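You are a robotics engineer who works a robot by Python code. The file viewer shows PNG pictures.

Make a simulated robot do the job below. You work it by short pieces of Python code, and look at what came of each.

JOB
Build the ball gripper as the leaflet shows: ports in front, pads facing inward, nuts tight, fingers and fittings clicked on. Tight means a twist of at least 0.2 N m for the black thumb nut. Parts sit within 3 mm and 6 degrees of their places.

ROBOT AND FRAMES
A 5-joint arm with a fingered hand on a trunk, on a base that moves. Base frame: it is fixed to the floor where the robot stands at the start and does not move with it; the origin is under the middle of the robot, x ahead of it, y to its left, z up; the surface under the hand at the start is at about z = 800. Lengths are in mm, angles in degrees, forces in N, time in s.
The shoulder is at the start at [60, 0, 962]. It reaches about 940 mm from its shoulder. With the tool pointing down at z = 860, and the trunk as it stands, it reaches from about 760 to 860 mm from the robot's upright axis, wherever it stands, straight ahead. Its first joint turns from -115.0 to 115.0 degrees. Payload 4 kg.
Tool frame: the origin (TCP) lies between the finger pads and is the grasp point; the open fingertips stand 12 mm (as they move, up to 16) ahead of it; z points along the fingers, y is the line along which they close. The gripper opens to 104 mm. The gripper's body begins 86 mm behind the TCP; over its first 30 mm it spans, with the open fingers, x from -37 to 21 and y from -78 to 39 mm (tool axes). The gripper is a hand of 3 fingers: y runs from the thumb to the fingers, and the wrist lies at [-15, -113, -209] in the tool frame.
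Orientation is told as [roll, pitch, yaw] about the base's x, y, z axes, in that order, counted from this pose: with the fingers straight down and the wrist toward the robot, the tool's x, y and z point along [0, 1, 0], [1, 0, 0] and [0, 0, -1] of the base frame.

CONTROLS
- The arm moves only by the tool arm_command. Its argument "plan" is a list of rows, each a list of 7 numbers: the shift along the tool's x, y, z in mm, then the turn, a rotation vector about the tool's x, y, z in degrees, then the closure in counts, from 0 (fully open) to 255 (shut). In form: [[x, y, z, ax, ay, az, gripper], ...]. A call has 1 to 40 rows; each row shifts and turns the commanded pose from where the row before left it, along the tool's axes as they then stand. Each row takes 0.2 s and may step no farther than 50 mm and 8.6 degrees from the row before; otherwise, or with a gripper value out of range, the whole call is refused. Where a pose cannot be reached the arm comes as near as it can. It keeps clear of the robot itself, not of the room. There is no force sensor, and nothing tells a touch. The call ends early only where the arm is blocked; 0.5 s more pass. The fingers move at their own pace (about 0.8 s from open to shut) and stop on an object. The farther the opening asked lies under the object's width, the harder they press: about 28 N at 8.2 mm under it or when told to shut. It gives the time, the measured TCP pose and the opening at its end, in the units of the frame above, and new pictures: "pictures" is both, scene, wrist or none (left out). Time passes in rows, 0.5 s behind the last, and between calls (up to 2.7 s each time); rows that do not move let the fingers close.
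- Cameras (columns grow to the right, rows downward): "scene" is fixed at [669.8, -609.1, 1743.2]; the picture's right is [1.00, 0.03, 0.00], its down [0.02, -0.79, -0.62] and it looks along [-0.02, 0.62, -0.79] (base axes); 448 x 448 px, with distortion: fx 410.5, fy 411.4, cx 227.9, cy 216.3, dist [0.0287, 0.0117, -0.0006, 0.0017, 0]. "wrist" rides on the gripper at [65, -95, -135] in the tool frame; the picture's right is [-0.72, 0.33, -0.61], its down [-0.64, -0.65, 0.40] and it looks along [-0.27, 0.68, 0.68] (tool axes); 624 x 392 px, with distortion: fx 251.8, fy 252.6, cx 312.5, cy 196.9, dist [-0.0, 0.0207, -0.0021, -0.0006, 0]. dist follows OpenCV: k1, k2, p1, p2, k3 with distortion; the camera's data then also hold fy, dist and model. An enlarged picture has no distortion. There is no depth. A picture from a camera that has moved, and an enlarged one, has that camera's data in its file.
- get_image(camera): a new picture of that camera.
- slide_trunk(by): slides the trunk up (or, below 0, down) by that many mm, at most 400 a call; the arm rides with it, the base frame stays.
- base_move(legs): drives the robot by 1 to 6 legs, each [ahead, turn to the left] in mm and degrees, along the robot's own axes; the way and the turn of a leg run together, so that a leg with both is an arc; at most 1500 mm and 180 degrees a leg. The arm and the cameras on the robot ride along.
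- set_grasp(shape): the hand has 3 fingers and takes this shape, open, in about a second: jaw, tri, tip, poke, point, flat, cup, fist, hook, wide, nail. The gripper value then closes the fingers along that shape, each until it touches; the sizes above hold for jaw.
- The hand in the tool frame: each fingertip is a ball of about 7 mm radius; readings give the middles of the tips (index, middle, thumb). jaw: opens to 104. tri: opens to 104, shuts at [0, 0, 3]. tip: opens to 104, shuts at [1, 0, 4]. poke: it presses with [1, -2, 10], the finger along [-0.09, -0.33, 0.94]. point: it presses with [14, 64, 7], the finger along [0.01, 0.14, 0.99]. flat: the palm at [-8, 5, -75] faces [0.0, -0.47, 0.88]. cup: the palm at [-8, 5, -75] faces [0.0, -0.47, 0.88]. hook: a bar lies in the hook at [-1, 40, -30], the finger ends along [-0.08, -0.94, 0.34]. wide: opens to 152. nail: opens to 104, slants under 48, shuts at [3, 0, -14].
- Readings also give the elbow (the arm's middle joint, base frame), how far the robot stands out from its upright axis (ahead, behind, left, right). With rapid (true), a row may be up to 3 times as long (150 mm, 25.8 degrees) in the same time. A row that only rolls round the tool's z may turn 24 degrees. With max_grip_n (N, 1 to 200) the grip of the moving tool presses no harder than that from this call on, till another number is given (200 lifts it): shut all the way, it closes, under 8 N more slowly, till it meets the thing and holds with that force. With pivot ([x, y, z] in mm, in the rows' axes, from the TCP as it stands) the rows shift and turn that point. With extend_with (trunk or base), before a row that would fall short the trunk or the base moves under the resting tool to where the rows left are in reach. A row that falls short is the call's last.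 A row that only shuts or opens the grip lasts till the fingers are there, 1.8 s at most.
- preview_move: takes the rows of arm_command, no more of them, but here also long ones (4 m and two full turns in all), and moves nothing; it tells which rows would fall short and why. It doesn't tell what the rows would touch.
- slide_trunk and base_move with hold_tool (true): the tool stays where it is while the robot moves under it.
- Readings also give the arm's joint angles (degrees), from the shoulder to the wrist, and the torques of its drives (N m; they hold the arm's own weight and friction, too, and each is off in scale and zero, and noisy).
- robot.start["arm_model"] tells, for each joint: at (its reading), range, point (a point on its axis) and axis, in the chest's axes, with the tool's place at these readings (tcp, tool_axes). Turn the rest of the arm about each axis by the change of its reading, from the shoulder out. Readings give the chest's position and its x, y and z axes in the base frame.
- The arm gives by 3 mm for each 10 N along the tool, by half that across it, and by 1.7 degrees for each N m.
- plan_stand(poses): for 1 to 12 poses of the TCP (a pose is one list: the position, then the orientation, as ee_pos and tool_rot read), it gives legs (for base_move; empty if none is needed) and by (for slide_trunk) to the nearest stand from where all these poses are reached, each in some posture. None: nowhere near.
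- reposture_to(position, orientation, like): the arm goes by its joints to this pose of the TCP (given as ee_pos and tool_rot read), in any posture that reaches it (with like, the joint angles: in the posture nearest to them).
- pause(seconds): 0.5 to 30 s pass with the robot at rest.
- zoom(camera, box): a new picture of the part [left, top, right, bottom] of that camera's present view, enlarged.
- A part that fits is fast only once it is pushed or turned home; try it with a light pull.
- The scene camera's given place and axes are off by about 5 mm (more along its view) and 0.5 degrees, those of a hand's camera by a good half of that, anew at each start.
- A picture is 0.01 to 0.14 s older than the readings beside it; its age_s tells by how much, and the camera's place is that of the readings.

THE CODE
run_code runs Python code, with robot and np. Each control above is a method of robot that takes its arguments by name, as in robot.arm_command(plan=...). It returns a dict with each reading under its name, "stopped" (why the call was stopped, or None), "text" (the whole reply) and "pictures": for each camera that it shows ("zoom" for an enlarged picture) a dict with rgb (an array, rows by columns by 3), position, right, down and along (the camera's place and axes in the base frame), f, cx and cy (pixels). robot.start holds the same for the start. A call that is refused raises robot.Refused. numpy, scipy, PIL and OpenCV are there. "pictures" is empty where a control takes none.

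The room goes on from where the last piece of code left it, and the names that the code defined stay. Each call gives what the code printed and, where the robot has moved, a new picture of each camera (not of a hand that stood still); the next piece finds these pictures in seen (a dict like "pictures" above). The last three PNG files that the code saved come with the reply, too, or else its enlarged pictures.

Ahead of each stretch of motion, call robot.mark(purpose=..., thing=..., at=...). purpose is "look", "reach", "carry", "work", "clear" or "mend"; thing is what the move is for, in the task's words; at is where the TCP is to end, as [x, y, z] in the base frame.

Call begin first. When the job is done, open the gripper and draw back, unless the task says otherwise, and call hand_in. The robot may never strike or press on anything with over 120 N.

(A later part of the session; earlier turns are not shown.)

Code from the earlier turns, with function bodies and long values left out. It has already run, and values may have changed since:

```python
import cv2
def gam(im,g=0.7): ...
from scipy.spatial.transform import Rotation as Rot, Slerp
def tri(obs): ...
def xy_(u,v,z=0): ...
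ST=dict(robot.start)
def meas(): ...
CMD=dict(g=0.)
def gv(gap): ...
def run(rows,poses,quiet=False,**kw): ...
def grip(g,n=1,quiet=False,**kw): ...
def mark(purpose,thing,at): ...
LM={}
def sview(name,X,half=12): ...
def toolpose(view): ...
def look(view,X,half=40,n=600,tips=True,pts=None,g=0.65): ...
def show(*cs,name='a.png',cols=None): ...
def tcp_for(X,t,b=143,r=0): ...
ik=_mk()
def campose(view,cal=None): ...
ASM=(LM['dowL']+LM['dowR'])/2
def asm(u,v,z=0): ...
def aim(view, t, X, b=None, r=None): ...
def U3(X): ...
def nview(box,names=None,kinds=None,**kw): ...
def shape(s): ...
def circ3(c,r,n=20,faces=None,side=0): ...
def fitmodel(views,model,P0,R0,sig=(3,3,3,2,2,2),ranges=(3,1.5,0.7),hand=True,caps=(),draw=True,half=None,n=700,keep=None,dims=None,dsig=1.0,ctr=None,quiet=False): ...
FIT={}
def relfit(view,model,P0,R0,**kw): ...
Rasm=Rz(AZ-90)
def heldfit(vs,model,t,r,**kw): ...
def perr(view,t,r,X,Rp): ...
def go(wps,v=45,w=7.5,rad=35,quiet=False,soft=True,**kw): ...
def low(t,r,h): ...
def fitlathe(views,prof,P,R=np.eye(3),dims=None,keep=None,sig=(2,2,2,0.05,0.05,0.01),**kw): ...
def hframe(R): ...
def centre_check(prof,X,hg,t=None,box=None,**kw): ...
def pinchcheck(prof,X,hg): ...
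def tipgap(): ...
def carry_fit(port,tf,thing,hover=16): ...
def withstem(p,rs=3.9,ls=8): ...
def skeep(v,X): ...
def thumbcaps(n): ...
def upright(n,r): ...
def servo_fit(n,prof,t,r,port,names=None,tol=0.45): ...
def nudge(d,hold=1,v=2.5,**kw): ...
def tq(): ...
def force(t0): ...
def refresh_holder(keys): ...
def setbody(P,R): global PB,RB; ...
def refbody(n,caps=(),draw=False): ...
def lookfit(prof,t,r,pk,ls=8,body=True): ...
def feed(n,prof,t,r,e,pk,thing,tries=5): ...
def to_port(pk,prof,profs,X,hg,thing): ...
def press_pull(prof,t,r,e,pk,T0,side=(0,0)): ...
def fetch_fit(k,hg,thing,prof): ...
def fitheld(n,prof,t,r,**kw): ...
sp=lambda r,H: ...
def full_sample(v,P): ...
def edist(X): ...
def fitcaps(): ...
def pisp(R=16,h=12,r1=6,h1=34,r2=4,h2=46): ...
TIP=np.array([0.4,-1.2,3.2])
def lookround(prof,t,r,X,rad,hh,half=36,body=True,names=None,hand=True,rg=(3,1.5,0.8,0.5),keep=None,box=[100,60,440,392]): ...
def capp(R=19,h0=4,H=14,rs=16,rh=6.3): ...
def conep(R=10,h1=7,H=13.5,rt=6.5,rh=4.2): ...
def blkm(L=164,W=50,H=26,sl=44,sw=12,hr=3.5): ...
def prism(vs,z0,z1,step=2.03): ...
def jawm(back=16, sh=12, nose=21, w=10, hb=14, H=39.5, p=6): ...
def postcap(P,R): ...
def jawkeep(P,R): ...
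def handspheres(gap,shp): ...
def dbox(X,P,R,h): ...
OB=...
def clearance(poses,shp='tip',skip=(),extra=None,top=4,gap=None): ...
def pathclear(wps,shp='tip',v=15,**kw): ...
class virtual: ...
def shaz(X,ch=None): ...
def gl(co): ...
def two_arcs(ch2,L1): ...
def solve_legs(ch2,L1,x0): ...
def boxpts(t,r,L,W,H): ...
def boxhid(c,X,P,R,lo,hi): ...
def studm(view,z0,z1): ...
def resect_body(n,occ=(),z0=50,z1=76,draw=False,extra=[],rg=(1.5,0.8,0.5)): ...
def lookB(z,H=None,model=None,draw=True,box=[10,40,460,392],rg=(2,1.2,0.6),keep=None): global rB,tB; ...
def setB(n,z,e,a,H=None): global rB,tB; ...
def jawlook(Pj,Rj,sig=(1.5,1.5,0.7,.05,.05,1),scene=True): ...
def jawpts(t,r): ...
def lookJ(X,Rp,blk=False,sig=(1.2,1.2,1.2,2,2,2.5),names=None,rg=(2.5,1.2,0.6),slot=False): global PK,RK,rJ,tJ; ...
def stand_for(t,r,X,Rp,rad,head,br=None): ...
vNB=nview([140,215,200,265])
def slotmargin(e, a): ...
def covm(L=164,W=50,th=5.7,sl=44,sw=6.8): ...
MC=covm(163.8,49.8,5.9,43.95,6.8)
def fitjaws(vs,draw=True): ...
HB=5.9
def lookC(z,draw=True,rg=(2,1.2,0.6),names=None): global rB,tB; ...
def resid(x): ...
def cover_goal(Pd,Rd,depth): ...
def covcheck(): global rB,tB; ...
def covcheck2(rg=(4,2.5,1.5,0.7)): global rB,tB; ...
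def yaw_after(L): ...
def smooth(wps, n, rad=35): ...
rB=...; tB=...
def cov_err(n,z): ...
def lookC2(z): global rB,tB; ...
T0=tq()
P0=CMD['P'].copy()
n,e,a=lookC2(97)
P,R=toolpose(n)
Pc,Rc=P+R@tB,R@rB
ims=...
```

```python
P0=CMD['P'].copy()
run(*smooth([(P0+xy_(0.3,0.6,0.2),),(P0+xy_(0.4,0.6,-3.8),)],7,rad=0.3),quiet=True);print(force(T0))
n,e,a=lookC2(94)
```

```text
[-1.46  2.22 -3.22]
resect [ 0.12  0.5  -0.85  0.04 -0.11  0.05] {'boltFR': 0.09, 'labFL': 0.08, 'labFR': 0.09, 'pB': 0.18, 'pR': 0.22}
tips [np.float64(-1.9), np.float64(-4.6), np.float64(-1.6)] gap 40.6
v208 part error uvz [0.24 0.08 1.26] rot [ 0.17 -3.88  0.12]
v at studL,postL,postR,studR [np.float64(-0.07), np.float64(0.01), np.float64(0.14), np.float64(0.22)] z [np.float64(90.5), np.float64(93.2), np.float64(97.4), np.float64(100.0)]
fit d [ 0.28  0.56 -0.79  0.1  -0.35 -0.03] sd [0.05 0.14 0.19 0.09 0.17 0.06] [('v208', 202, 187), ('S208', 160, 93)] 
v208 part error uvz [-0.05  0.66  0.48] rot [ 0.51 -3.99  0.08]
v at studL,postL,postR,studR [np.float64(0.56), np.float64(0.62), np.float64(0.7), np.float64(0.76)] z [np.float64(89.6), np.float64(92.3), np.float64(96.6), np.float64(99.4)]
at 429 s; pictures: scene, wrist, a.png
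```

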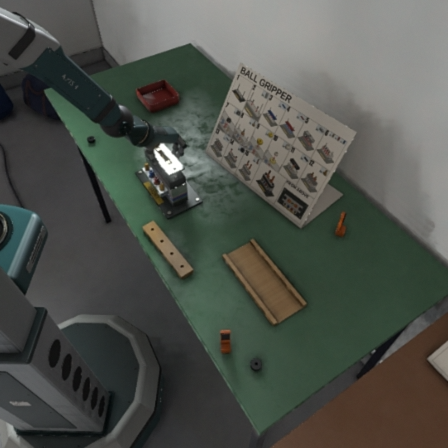

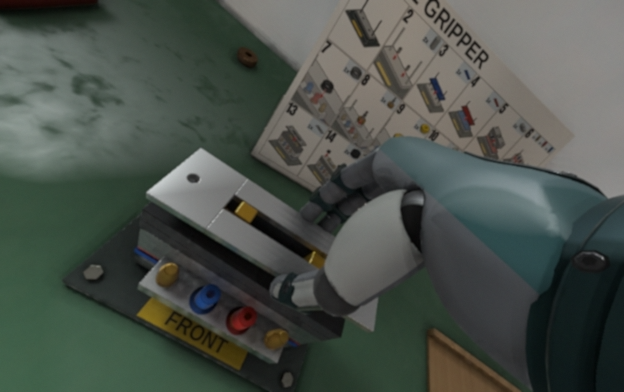

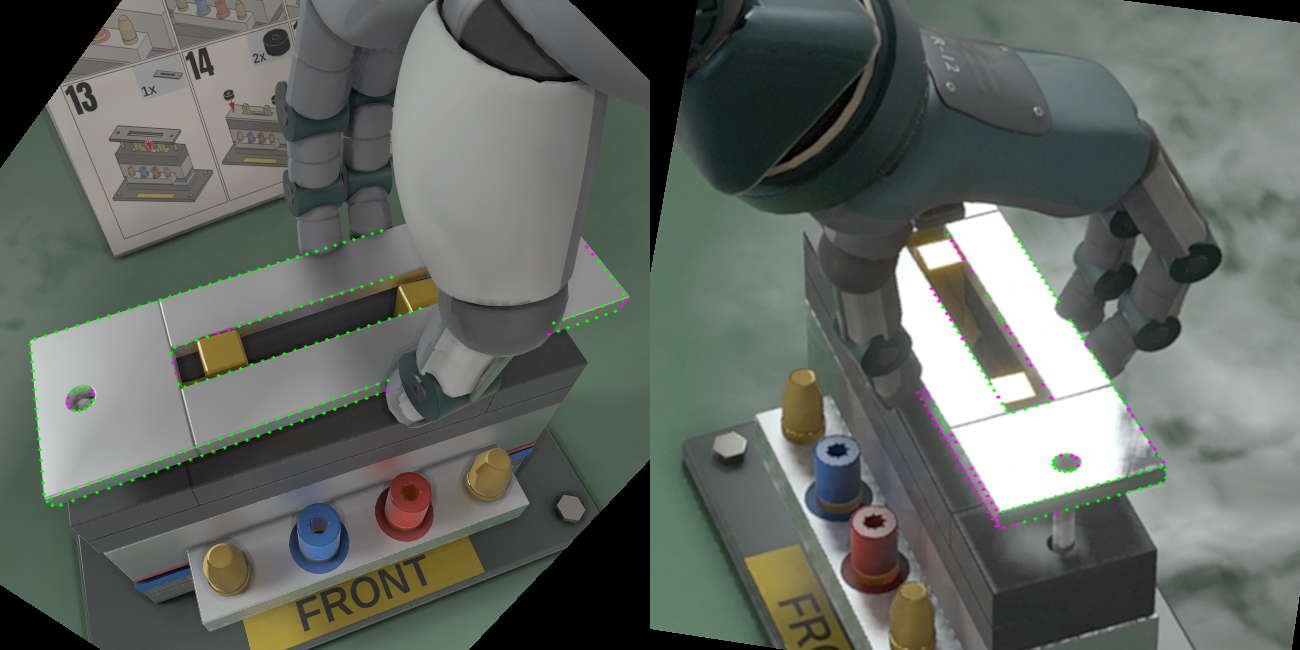

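```python
P0=CMD['P'].copy()
run(*smooth([(P0+xy_(0,-0.2,-10.5),)],7),quiet=True);print(force(T0))
n,e,a=lookC2(84)
```

```text
[-0.12  2.03 -1.13]
resect [-0.53 -0.62 -0.81  0.01 -0.09  0.09] {'boltFR': 0.11, 'labFL': 0.04, 'labFR': 0.1, 'pB': 0.24, 'pR': 0.29}
tips [np.float64(-1.8), np.float64(-4.9), np.float64(-2.8)] gap 40.6
v209 part error uvz [-0.04 -0.33  0.46] rot [ 0.01 -5.17 -0.46]
v at studL,postL,postR,studR [np.float64(0.24), np.float64(-0.08), np.float64(-0.58), np.float64(-0.89)] z [np.float64(78.2), np.float64(81.7), np.float64(87.3), np.float64(90.8)]
fit d [ 0.26  0.39 -0.58  0.08 -0.12  0.06] sd [0.05 0.15 0.2  0.08 0.17 0.06] [('v209', 202, 184), ('S209', 168, 127)] 
v209 part error uvz [-0.21  0.12 -0.12] rot [ 0.16 -5.17 -0.41]
v at studL,postL,postR,studR [np.float64(0.63), np.float64(0.35), np.float64(-0.1), np.float64(-0.38)] z [np.float64(77.6), np.float64(81.1), np.float64(86.7), np.float64(90.2)]
at 430 s; pictures: scene, wrist, a.png
```

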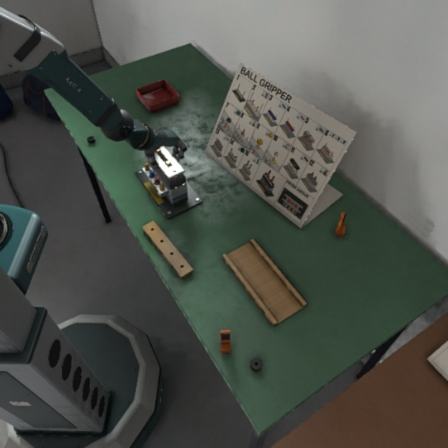

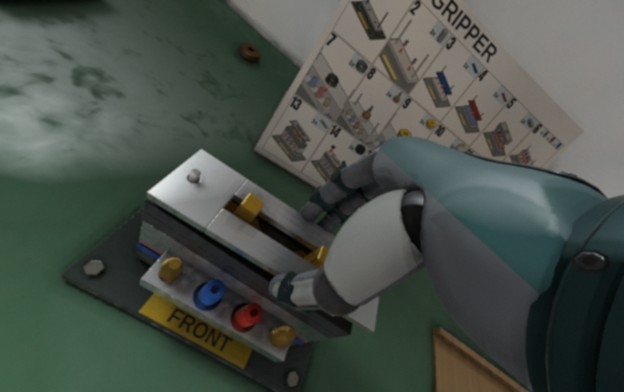

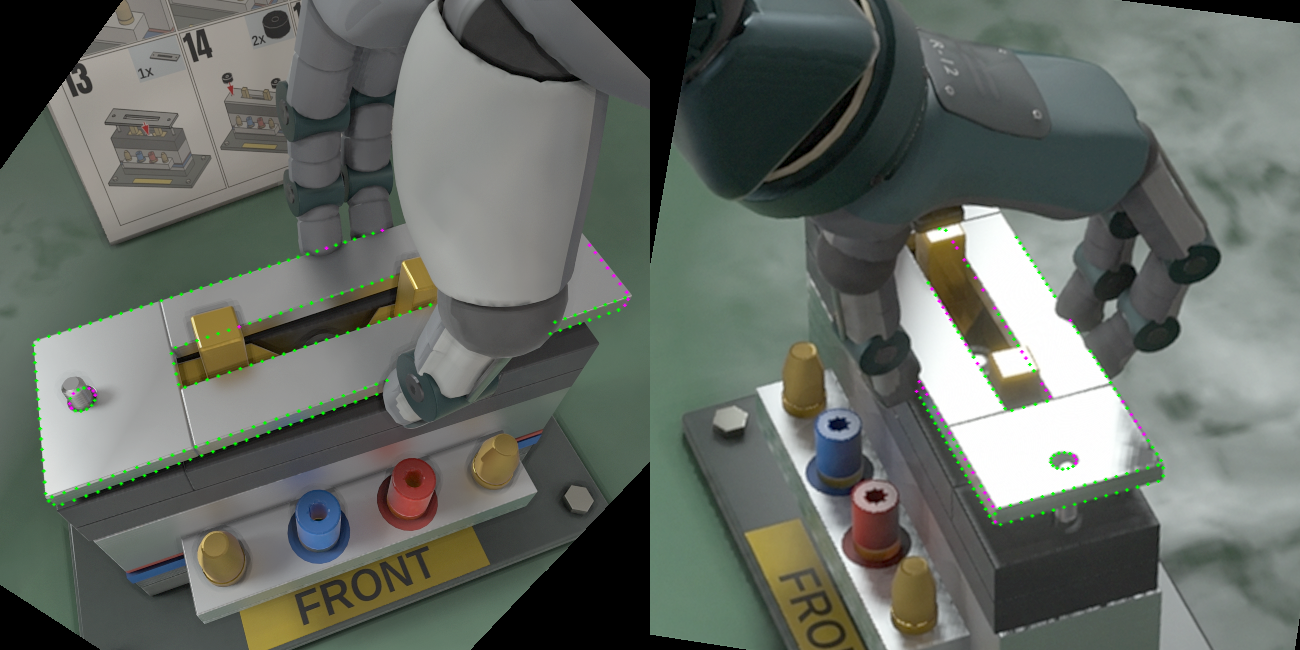

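```python
P0=CMD['P'].copy()
run(*smooth([(P0+xy_(0,0.1,-12.3),)],8),quiet=True);print(force(T0))
P,R=meas();tB,rB=R.T@(asm(0,0,74+HB)-P),R.T@Rasm
n,e,a=lookC2(73.5)
```

```text
[-0.15  2.   -2.71]
resect [ 0.34  0.2   0.37  0.02 -0.1   0.05] {'boltFR': 0.17, 'labFL': 0.14, 'labFR': 0.09, 'pB': 0.16, 'pR': 0.25}
tips [np.float64(-2.3), np.float64(-4.2), np.float64(-2.7)] gap 40.3
v210 part error uvz [-0.01  0.4   0.84] rot [ 0.11 -1.01 -0.1 ]
v at studL,postL,postR,studR [np.float64(0.52), np.float64(0.45), np.float64(0.35), np.float64(0.28)] z [np.float64(73.1), np.float64(73.8), np.float64(74.9), np.float64(75.6)]
fit d [-0.    0.22 -0.15 -0.18 -0.24 -0.19] sd [0.05 0.09 0.13 0.09 0.15 0.07] [('v210', 202, 186), ('S210', 150, 95)] 
v210 part error uvz [-0.16  0.53  0.69] rot [ 0.2  -1.3  -0.28]
v at studL,postL,postR,studR [np.float64(0.88), np.float64(0.69), np.float64(0.38), np.float64(0.19)] z [np.float64(72.6), np.float64(73.5), np.float64(74.9), np.float64(75.8)]
at 432 s; pictures: scene, wrist, a.png
```

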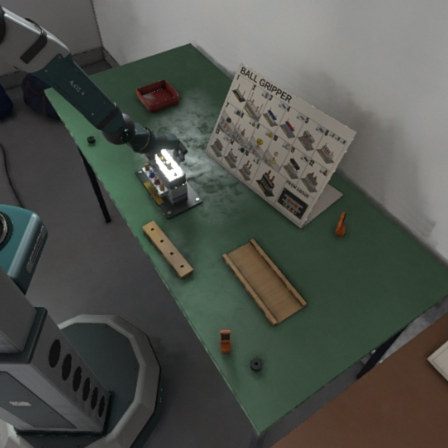

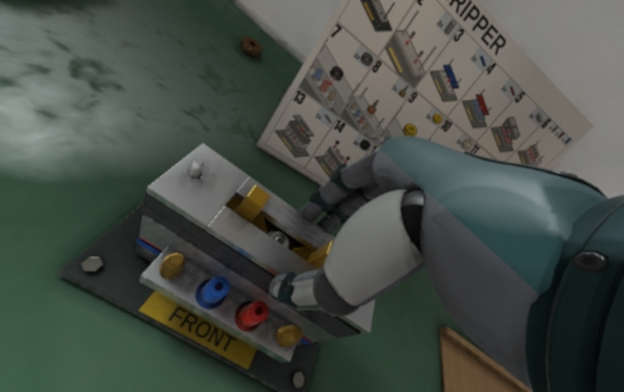

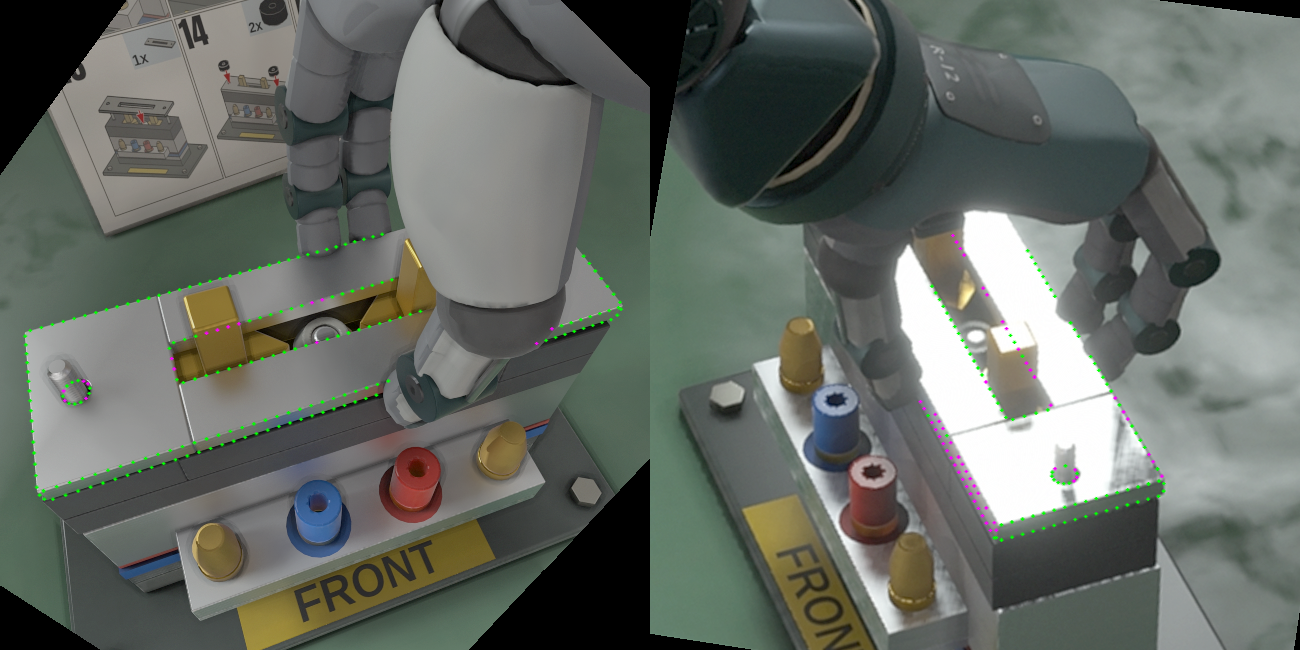

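```python
P0=CMD['P'].copy()
mark('clear','silver cover',P0+[0,0,50])
grip(gv(62),quiet=True)
go([(P0+[0,0,22],),(P0+xy_(-25,-8,55),142,5)],v=26,quiet=True)
n=nview([100,100,440,392],['boltFL','boltFR','labFL','labFR','pB','pR']);sn='S'+n[1:];sview(sn,[asm(s*95,0,z) for s in(-1,1) for z in(60,110)],8)
kc=lambda v,X:~(boxhid(campose(v)[0],asm(0,0,79.4)+X@Rasm.T,asm(-31,0,0),Rasm,(-7,-7,70),(7,7,101))|boxhid(campose(v)[0],asm(0,0,79.4)+X@Rasm.T,asm(31,0,0),Rasm,(-7,-7,70),(7,7,101)))
PCv,RCv=fitmodel([n,sn],MC,asm(0,0,79.4),Rasm,sig=(1,1,1,1,1,.5),ranges=(2,1,0.5),n=650,keep=kc);print(Rasm.T@(PCv-ASM),Rasm.T@Rot.from_matrix(RCv@Rasm.T).as_rotvec(degrees=True))
imc=FIT['ims']
OB['stack']=(asm(0,0,26.3),Rasm,np.array([82,25,53.]))
XNA,XNB=xy_(653,431,801.3),xy_(-268,399,801.3)
sview('SnA',[XNA,XNA+[0,0,12]],12);sview('SnB',[XNB,XNB+[0,0,12]],12)
vNA=nview([0,0,10,10]) if False else None
show(*[look(v,X+[0,0,6],24,400,tips=False,g=0.45) for v,X in(('SnA',XNA),('v203',XNA),('SnB',XNB),(vNB,XNB))],cols=4,name='b.png');show(*imc)
```

```text
resect [-0.62  0.03 -1.07  0.05 -0.06 -0.01] {'boltFL': 0.06, 'labFL': 0.06, 'labFR': 0.17, 'pB': 0.16, 'pR': 0.19}
fit d [-0.73  0.35 -0.13 -0.08 -0.03 -0.18] sd [0.04 0.07 0.1  0.09 0.14 0.04] [('v211', 197, 152), ('S211', 212, 153)] 
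[-0.7  -0.4  79.27] [-0.02 -0.09 -0.18]
at 435 s; pictures: scene, wrist, b.png, a.png
```

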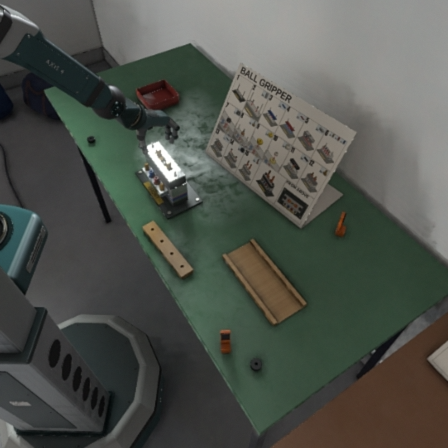

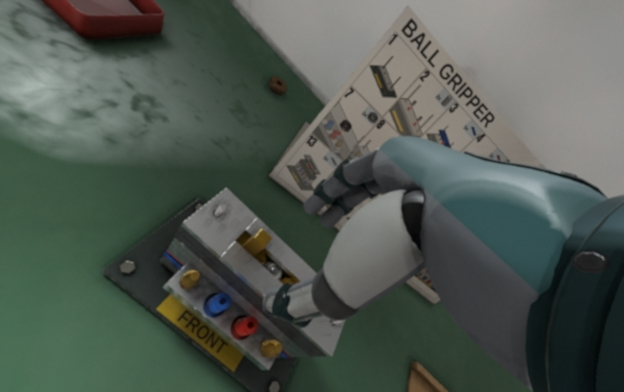

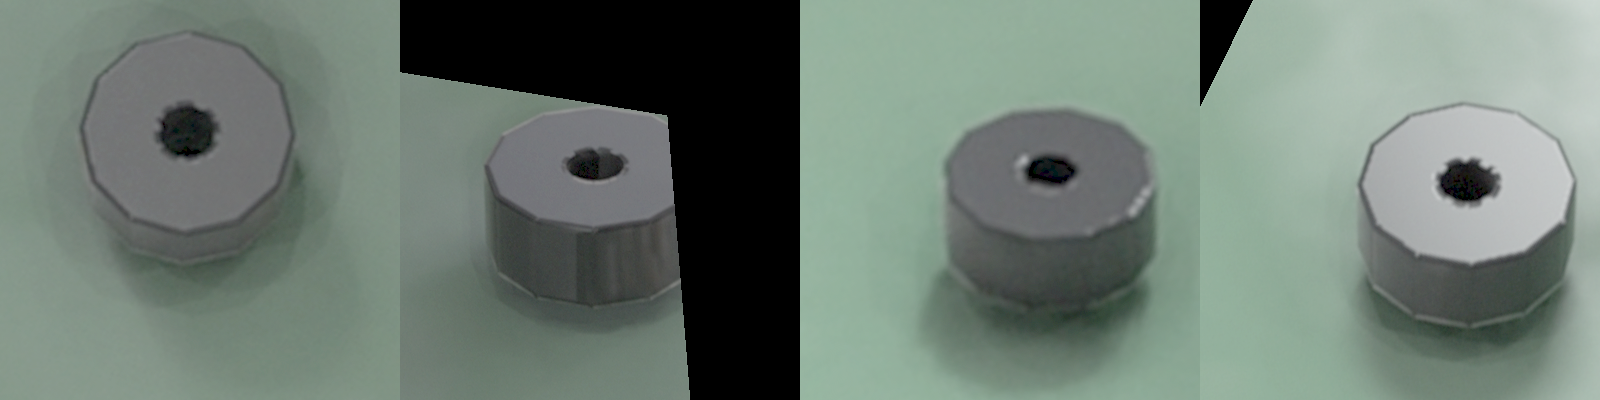

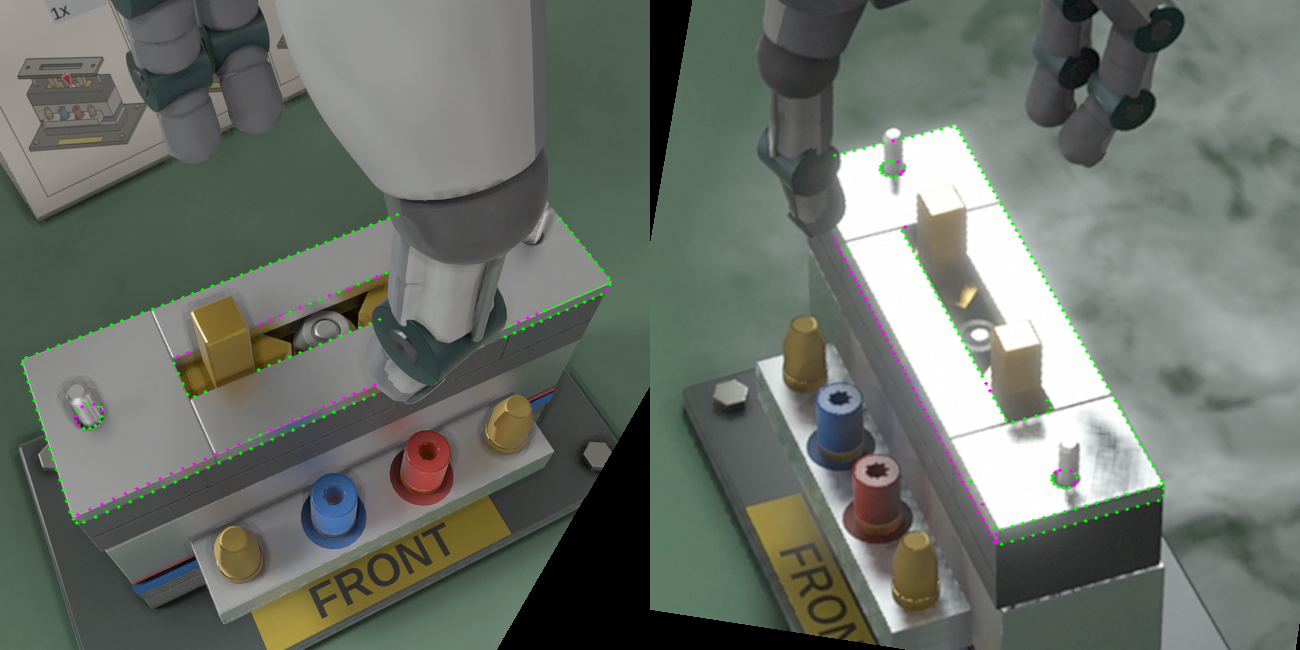

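```python
def nutm(R=12.8,H=12.5,rh=3.35):
    a=np.radians(np.arange(12)*30);vs=np.c_[R*np.cos(a),R*np.sin(a)];out=[]
    for i in range(12):
        p,q=vs[i],vs[(i+1)%12];nn=np.r_[(p+q)/np.linalg.norm(p+q),0];d=np.r_[q-p,0];d/=np.linalg.norm(d)
        for t in(0.2,0.5,0.8):
            m=p+(q-p)*t;out+=[(np.r_[m,H],d,None),(np.r_[m,0.1],d,[nn])]
    return out+circ3((0,0,H),rh,16)
def nutp(R=12.6,H=12.5,rh=3.35):return [(R,1,R,H-1)],[(R-0.2,H,'all'),(rh,H,'all'),(R-0.2,0.2,'near')]
NUT={};ims=[]
for nm,X,vs in(('A',XNA,['SnA','v203']),('B',XNB,['SnB',vNB])):
    tops={'A':[(188,132),(597,164)],'B':[(1051,170),(1468,182)]}[nm]
    obs=[(look(v,X+[0,0,6],24,400,tips=False),(u%400,w)) for v,(u,w) in zip(vs,tops)];T,er=tri(obs);print(nm,U3(T),er)
    P,R=fitlathe(vs,nutp,T-[0,0,12.5],dims=[12.6,12.5,3.35],sig=(1,1,1.5,.01,.01,.01),ranges=(1.5,0.8,0.5),n=400,half=20,hand=False);ims+=FIT['ims'];NUT[nm]=P;print(U3(P))
show(*ims,cols=4)
```

```text
A [647.96 433.36 816.15] [np.float64(0.6042276890325959), np.float64(0.6042276890327206)]
fit d [ 0.28  0.16  0.75 -0.   -0.   -0.  ] sd [0.05 0.06 0.16 0.01 0.01 0.01] [('SnA', 97, 71), ('v203', 71, 50)] [12.32 11.77  3.3 ]
[647.98 433.69 804.4 ]
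B [-257.92  403.6   819.23] [np.float64(0.09595092273049671), np.float64(0.09595092273061247)]
fit d [-0.5   0.93 -0.45 -0.    0.    0.  ] sd [0.09 0.24 0.28 0.01 0.01 0.01] [('SnB', 84, 65), ('v174', 97, 69)] [12.55 11.8   2.96]
[-258.96  403.71  806.28]
at 435 s; pictures: a.png
```

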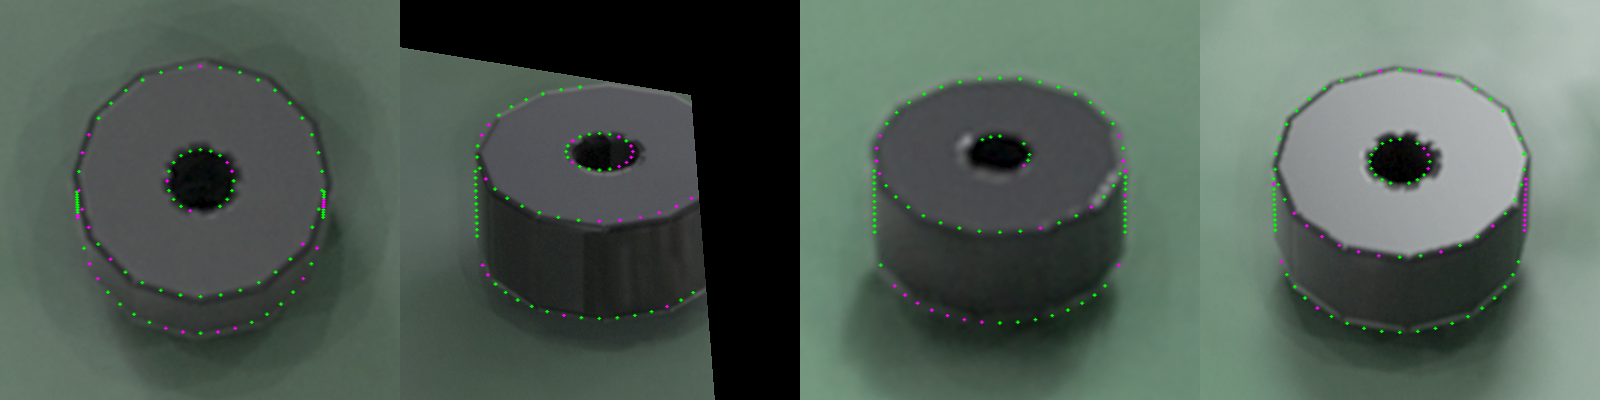

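```python
NUTP=nutp(12.5,11.9,3.3)
Xn=NUT['B'].copy();Pg=tcp_for(Xn+[0,0,6.5],TIP,143,0);print(shaz(Pg),ik(Pg,143,0))
mark('reach','black thumb nut',Pg)
shape('tip')
wp=[(xy_(-110,470,962),143,0,gv(60)),(Pg+xy_(15,5,70),143,0,gv(40)),(Pg+[0,0,22],143,0,gv(40))]
if pathclear(wp,'tip')>8:
    go(wp,v=42,max_grip_n=9)
    n=nview([230,180,380,320]);sn='S'+n[1:];sview(sn,[Xn,Xn+[0,0,12]],12)
    Xm,_=fitlathe([n,sn],nutp,Xn,dims=[12.5,11.9,3.3],sig=(3,3,4,.01,.01,.01),ranges=(4,2,1,0.5),n=500,half=24);print(U3(Xm))
    z=robot.zoom(camera='scene',box=[232,150,246,164])['pictures']['zoom']['rgb']
    show(*FIT['ims'],cv2.resize(gam(z,0.6),(500,500)))
```

```text
(np.float64(50.1), 556) (array([  6.69,  46.42, 111.07, -14.48,   0.  ]), array([[-0.99,  0.12, -0.  ],
       [ 0.12,  0.99,  0.  ],
       [ 0.  ,  0.  , -1.  ]]), True)
clearance [('table', (25.7, 'tip0')), ('studL', (35.7, 'tip0')), ('postL', (40.0, 'tip0')), ('stack', (42.2, 'tip0'))]
t 439.3 P [188.9 446.  836.2] uv [-260.21  408.52] P-cmd [ 2.71  2.61 -1.78] rot err [ 0.02  0.19 -0.48] gap 41.5 tips [[0.0, 26.9, 3.9], [-8.8, -4.2, -46.7], [0.5, -27.7, 3.3]] stop None
fit d [-1.64  3.54 -2.1   0.    0.   -0.  ] sd [0.05 0.08 0.15 0.01 0.01 0.01] [('v212', 95, 80), ('S212', 67, 58)] [12.63 10.86  2.91]
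[-262.81  404.37  804.18]
at 439 s; pictures: scene, wrist, a.png
```

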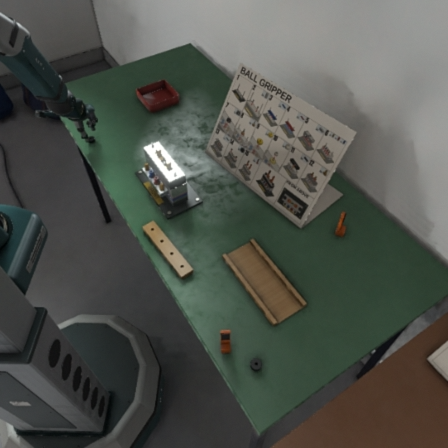

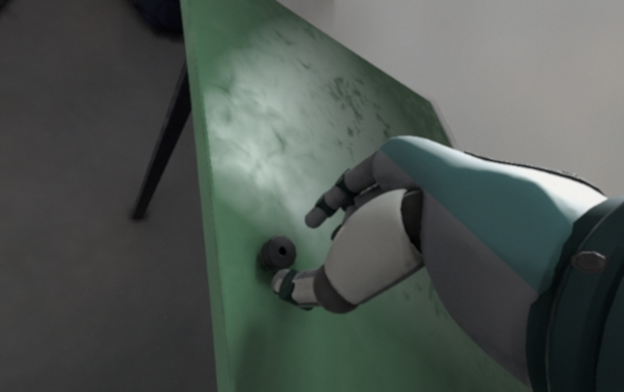

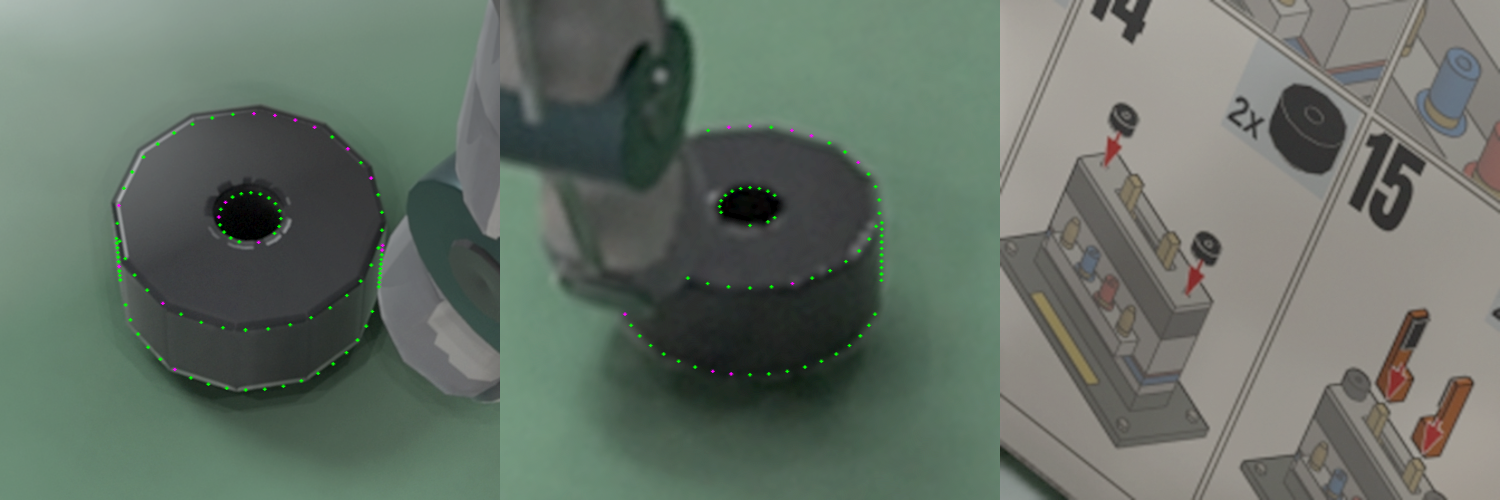

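```python
NUTP=nutp(12.6,11.4,3.1)
Q=aim(n,TIP,Xm+[0,0,6.4]);Q=CMD['P']+(Q-CMD['P'])*[0.85,0.85,1]
go([(Q+[0,0,12],),(Q,)],v=10,rad=4)
n,Xm,e,eh=centre_check(NUTP,Xm,6.4,box=[230,180,380,320],half=24);print(U3(Xm),U3(toolpose(n)[0]))
```

```text
t 440.4 P [184.5 447.2 814.5] uv [-263.69  405.58] P-cmd [1.08 3.49 0.08] rot err [ 0.    0.09 -0.16] gap 41.5 tips [[0.0, 26.9, 3.9], [-8.8, -4.2, -46.7], [0.5, -27.7, 3.3]] stop None
fit d [ 0.1  -0.43  0.22 -0.    0.   -0.  ] sd [0.2  0.25 0.38 0.01 0.01 0.01] [('v213', 80, 58)] 
part minus pinch (left, ahead, up) [-0.42 -0.66 -0.72]
[-262.4   404.21  804.4 ] [-263.81  405.43  814.73]
at 440 s; pictures: scene, wrist, a.png
```

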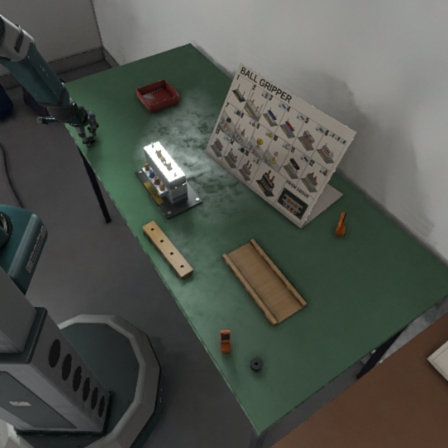

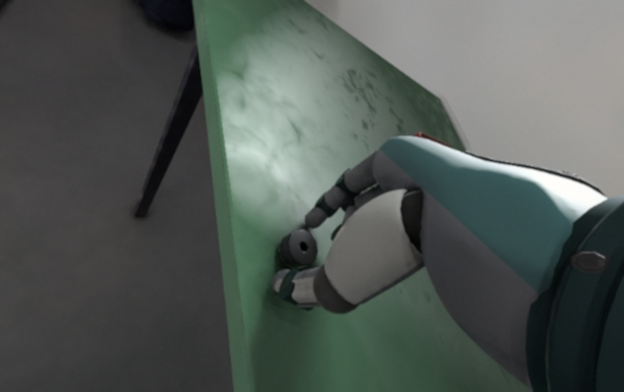

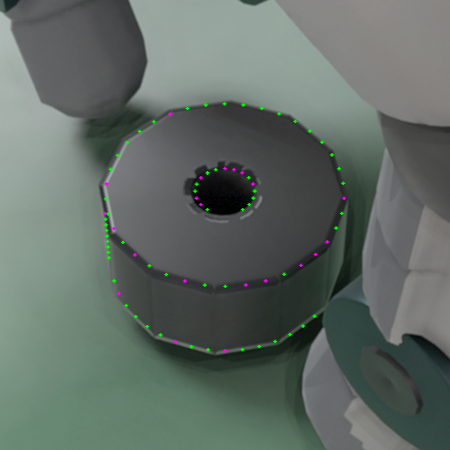

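```python
nudge([0,0,-0.9],v=2,hold=0)
grip(255,max_grip_n=9);print(tipgap())
n=nview([230,180,380,320]);P,R=toolpose(n)
Xc,Rc=fitlathe([n],NUTP,Xm,sig=(1.5,1.5,0.7,2,2,.01),ranges=(2.5,1.2,0.6),n=450,half=24)
tN,rN=R.T@(Xc-P),R.T@Rc;print(tN,rN[:,2])
SL,SR=asm(-70,0,0),asm(70,0,0);print(Rasm.T@(LM['studL']-ASM),Rasm.T@(LM['studR']-ASM))
if 30<tipgap()<39 and abs(tN[0])<2.5:
    Pe=tcp_for(SL+[0,0,93.6+3+5],tN,143,0);P0=CMD['P'].copy()
    mark('carry','black thumb nut',Pe-[0,0,8])
    wp=[(P0+[0,0,50],),(xy_(-130,465,950),),(Pe+xy_(-15,-8,16),),(Pe,)]
    rows,poses=smooth(wp,17,rad=40)
    if clearance([(o[:3],R,o[5]) for o,R in poses],'tip',gap=22,skip=('table',))>3:
        run(rows,poses);print(tipgap())
        NN=['boltFL','boltBL','labFL','labFR','pB','pR','studR']
        n,tN,rN,e=lookround(NUTP,tN,rN,SL+[0,0,93.6+3+5],13,12,half=30,body=False,names=NN)
```

```text
t 442.8 P [184.4 446.2 814.5] uv [-262.93  404.93] P-cmd [0.98 2.49 0.98] rot err [ 0.    0.09 -0.17] gap 22.8 tips [[0.3, 17.0, 3.6], [-9.0, -2.9, -53.5], [0.8, -16.9, 2.5]] stop None
33.9
fit d [ 0.24  0.96  0.42 -1.4  -0.15 -0.  ] sd [0.34 0.47 0.58 1.02 0.89 0.01] [('v214', 58, 41)] 
[-0.66 -0.58  9.22] [ 0.01  0.03 -1.  ]
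[-70.76   0.54  93.19] [69.92  0.09 93.75]
clearance [('studL', (12.7, 'thumb')), ('stack', (20.2, 'tip0')), ('postL', (23.0, 'thumb')), ('ports', (52.2, 'thumb'))]
t 446.6 P [427.7 305.7 947. ] uv [ -9.22 525.64] P-cmd [2.47 2.87 0.92] rot err [ 0.19  0.1  -0.28] gap 22.8 tips [[0.3, 17.0, 3.6], [-9.0, -3.1, -58.2], [0.8, -16.9, 2.5]] stop None
33.9
resect [-0.9   0.03 -0.73  0.01 -0.01  0.03] {'boltFL': 0.06, 'boltBL': 0.08, 'labFL': 0.1, 'pB': 0.22}
fit d [-0.56  0.64  0.66 -0.52 -0.3   0.  ] sd [0.13 0.11 0.1  0.52 0.6  0.01] [('v215', 64, 52), ('S215', 65, 53)] 
axis [-0.02  0.02  1.  ] t [ 0.18 -0.4   8.56]
v215 error u,v,z [-2.97  1.75  2.37]
at 447 s; pictures: scene, wrist, a.png
```

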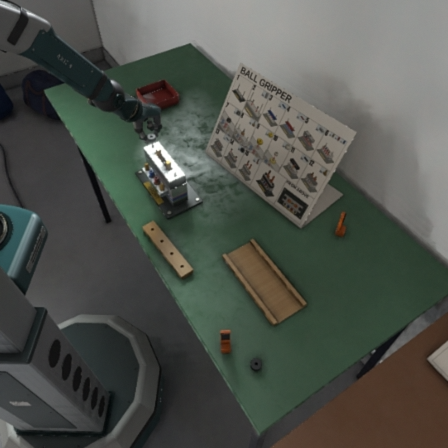

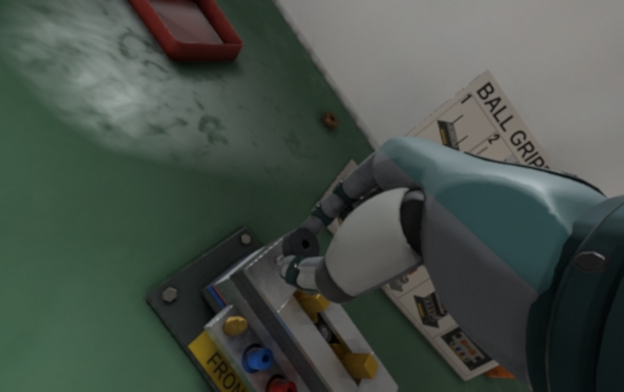

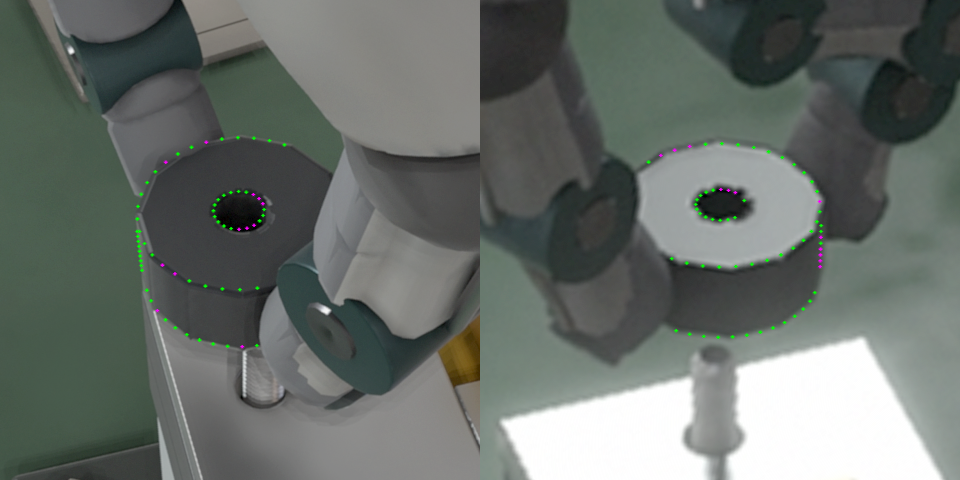

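```python
STUD=([(2.95,-12,2.95,-3)],[(2.0,0,'all')])
def fitstud(vs,X,keep=None):
    Xs,_=fitlathe(vs,STUD,X,sig=(0.7,0.7,0.4,.01,.01,.01),ranges=(1.2,0.6,0.4),n=400,half=14,keep=keep);print('stud',Rasm.T@(Xs-ASM));return Xs
XSL=fitstud(['v211','S211','S215'],asm(-70.3,0.3,93.5));im1=FIT['ims']
XSR=fitstud(['v195','S195','S211'],asm(70,0,93.6));show(*im1,*FIT['ims'],cols=3)
```

```text
fit d [-0.23 -0.17 -0.01 -0.   -0.   -0.  ] sd [0.06 0.09 0.14 0.01 0.01 0.01] [('v211', 36, 31), ('S211', 33, 21), ('S215', 35, 20)] 
stud [-70.29   0.01  93.49]
fit d [ 0.1   0.02  0.27 -0.    0.    0.  ] sd [0.07 0.12 0.16 0.01 0.01 0.01] [('v195', 8, 8), ('S195', 36, 35), ('S211', 36, 27)] 
stud [70.04  0.1  93.87]
at 447 s; pictures: a.png
```

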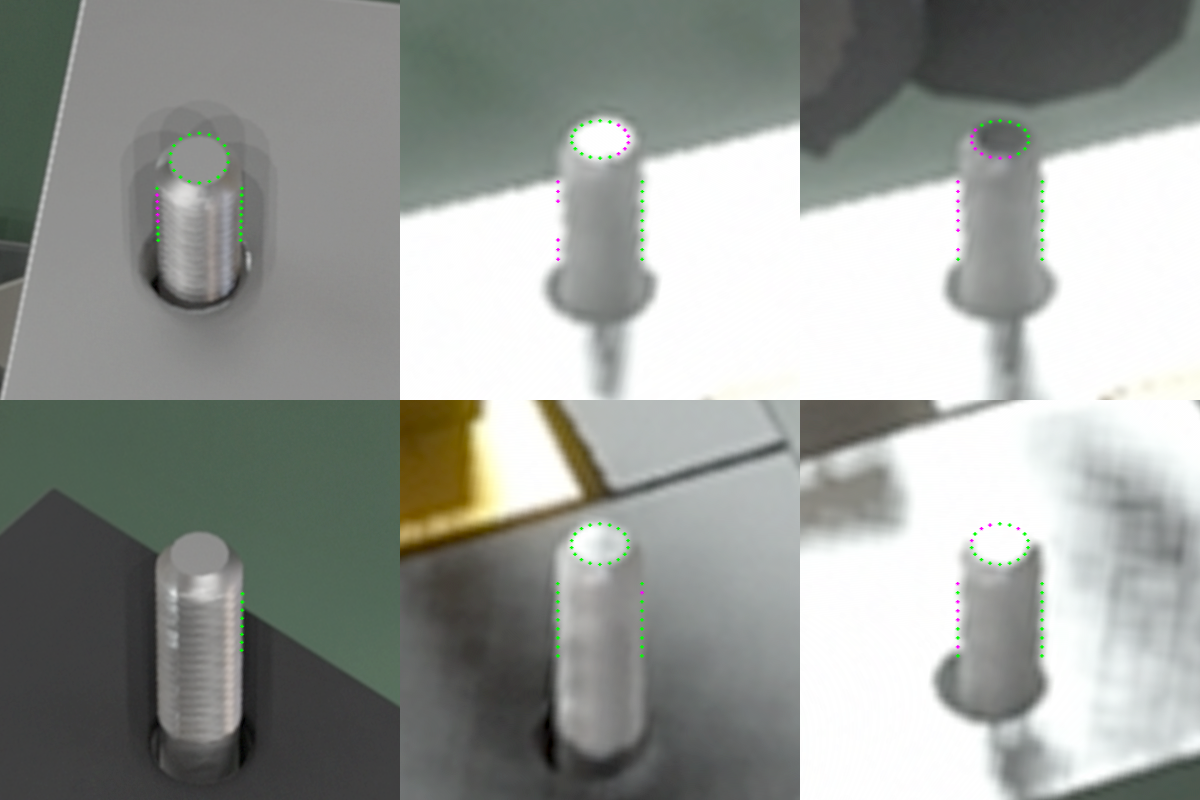

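```python
SL,SR=asm(-70.2,0.1,0),asm(70,0.1,0)
Q=aim(n,tN,SL+[0,0,98.5]);Q=CMD['P']+(Q-CMD['P'])*[0.85,0.85,1]
go([(Q,)],v=2.5);T0=tq()
n,tN,rN,e=lookround(NUTP,tN,rN,SL+[0,0,98.5],13,12,half=30,body=False,names=NN,rg=(1.5,0.8,0.5))
```

```text
t 447.7 P [425.8 302.1 941.8] uv [ -7.34 522.03] P-cmd [0.39 2.01 1.19] rot err [ 0.21 -0.04 -0.09] gap 22.8 tips [[0.3, 17.0, 3.6], [-9.0, -3.1, -58.2], [0.8, -16.9, 2.5]] stop None
resect [ 0.65  0.01 -0.5   0.   -0.05  0.  ] {'boltFL': 0.04, 'boltBL': 0.04, 'labFL': 0.09, 'pB': 0.23}
fit d [ 0.31  0.05 -0.3  -0.08 -0.24  0.  ] sd [0.13 0.12 0.1  0.54 0.58 0.01] [('v216', 63, 50), ('S216', 72, 51)] 
axis [-0.03  0.02  1.  ] t [-0.03 -0.18  8.86]
v216 error u,v,z [ 0.34  0.7  -0.6 ]
at 448 s; pictures: scene, wrist, a.png
```

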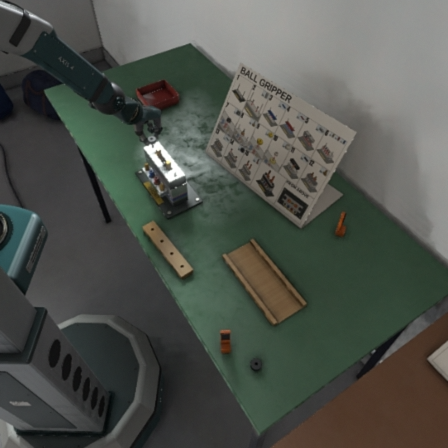

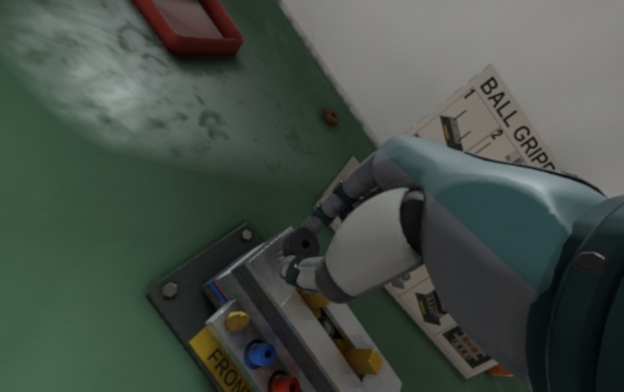

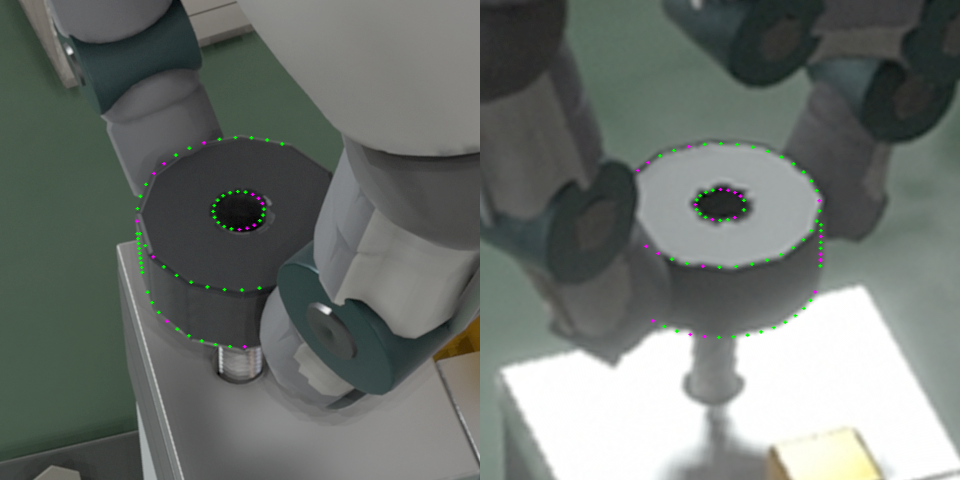

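```python
P0=CMD['P'].copy()
go([(P0+xy_(-0.2,-0.45,-0.8),),(P0+xy_(-0.2,-0.45,-4.2),)],v=1.5,rad=0.3,quiet=True);print(force(T0))
n,tN,rN,e=lookround(NUTP,tN,rN,SL+[0,0,0],13,12,half=30,body=False,names=NN,rg=(1.5,0.8,0.5))
```

```text
[-0.59  0.95 -0.87]
resect [-0.03 -0.76 -0.53 -0.01 -0.04  0.02] {'boltFL': 0.05, 'boltBL': 0.07, 'labFL': 0.1, 'pB': 0.21}
fit d [ 0.03 -0.34  0.38  0.45  0.63 -0.  ] sd [0.12 0.12 0.09 0.56 0.56 0.01] [('v217', 64, 47), ('S217', 69, 52)] 
axis [-0.01  0.02  1.  ] t [-0.26 -0.43  8.47]
v217 error u,v,z [ 0.7  -0.23 94.09]
at 449 s; pictures: scene, wrist, a.png
```

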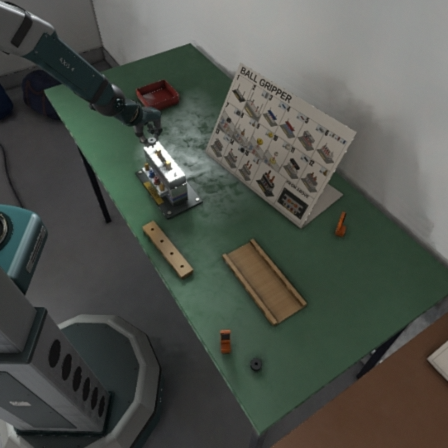

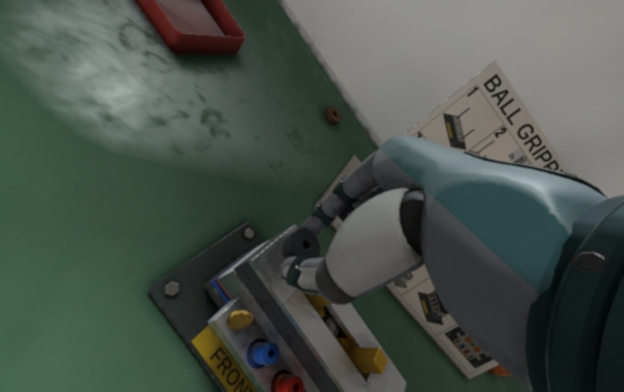

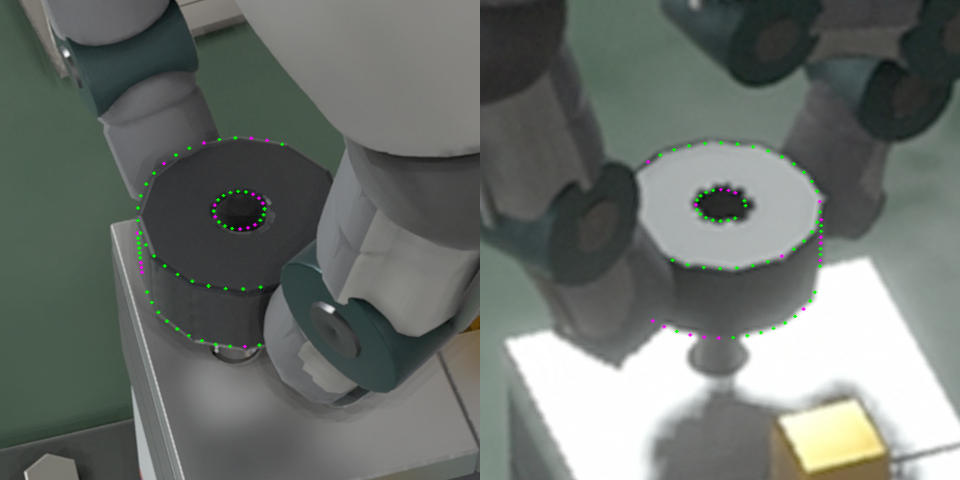

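```python
for i in range(3):
    nudge(xy_(-0.3 if i==0 else 0,0,-2.5),v=1.5,hold=0);F=force(T0);print(F,ST['ee_pos'][2]-CMD['P'][2])
    if F[2]>1.8:break
n,tN,rN,e=lookround(NUTP,tN,rN,SL+[0,0,0],13,12,half=30,body=False,names=NN,rg=(2.5,1.5,0.8,0.5))
```

```text
[-0.6  -1.53  1.73] 2.3929040785905045
[0.77 0.31 0.22] 0.6929040785905727
[-1.18 -1.21  0.73] 1.7929040785905954
resect [-0.09 -0.88 -0.81 -0.01 -0.03  0.01] {'boltFL': 0.05, 'boltBL': 0.04, 'labFL': 0.09, 'pB': 0.23}
fit d [-0.5   0.43 -0.1   0.16 -1.14  0.  ] sd [0.12 0.12 0.1  0.55 0.57 0.01] [('v218', 65, 45), ('S218', 68, 47)] 
axis [-0.02  0.    1.  ] t [ 0.4  -0.39  8.57]
v218 error u,v,z [-0.14  0.01 86.72]
at 452 s; pictures: scene, wrist, a.png
```

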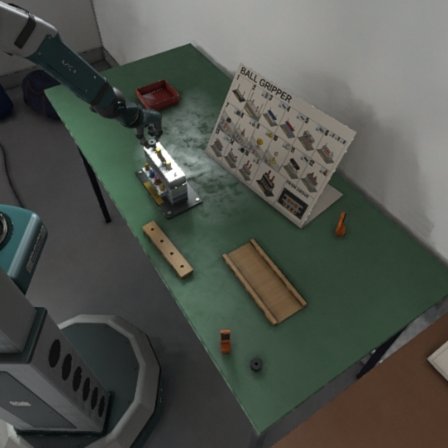

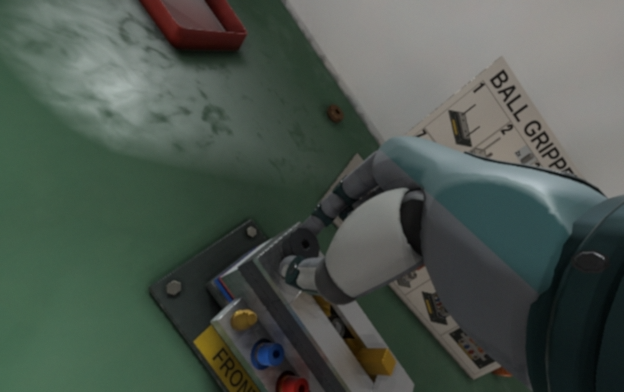

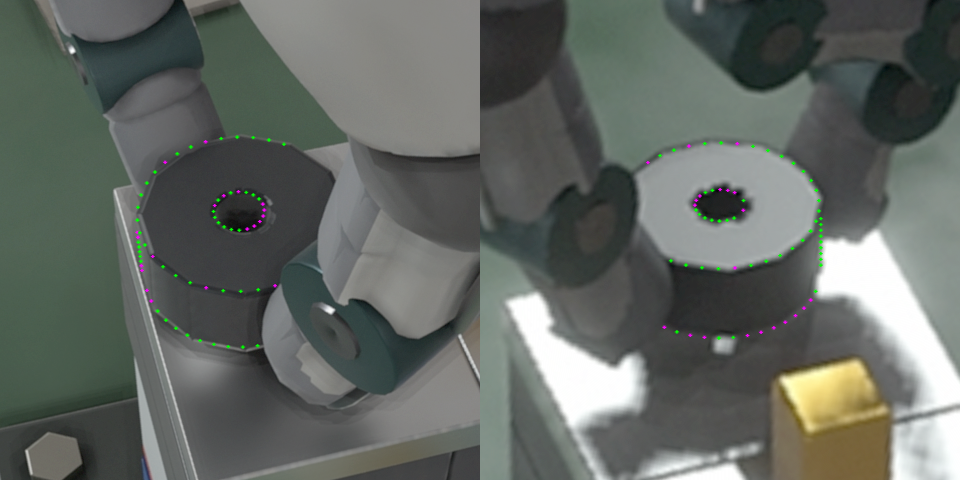

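```python
for i in range(3):
    nudge(xy_(0,0,-2.0),v=1.5,hold=0);F=force(T0);print(F,ST['ee_pos'][2]-CMD['P'][2])
    if F[2]>2.2:break
n,tN,rN,e=lookround(NUTP,tN,rN,SL+[0,0,0],13,12,half=30,body=False,names=NN,rg=(2.5,1.5,0.8,0.5))
```

```text
[-0.18  0.29  3.56] 3.3929040785905045
resect [-0.04  0.1  -0.37  0.02 -0.04  0.02] {'boltFL': 0.05, 'boltBL': 0.1, 'labFL': 0.1, 'pB': 0.24}
fit d [-0.23 -0.23  1.03  0.12 -0.03 -0.  ] sd [0.12 0.12 0.1  0.57 0.56 0.01] [('v219', 64, 47), ('S219', 68, 47)] 
axis [-0.02  0.    1.  ] t [ 0.44 -0.71  7.54]
v219 error u,v,z [-0.1  -0.01 86.75]
at 452 s; pictures: scene, wrist, a.png
```

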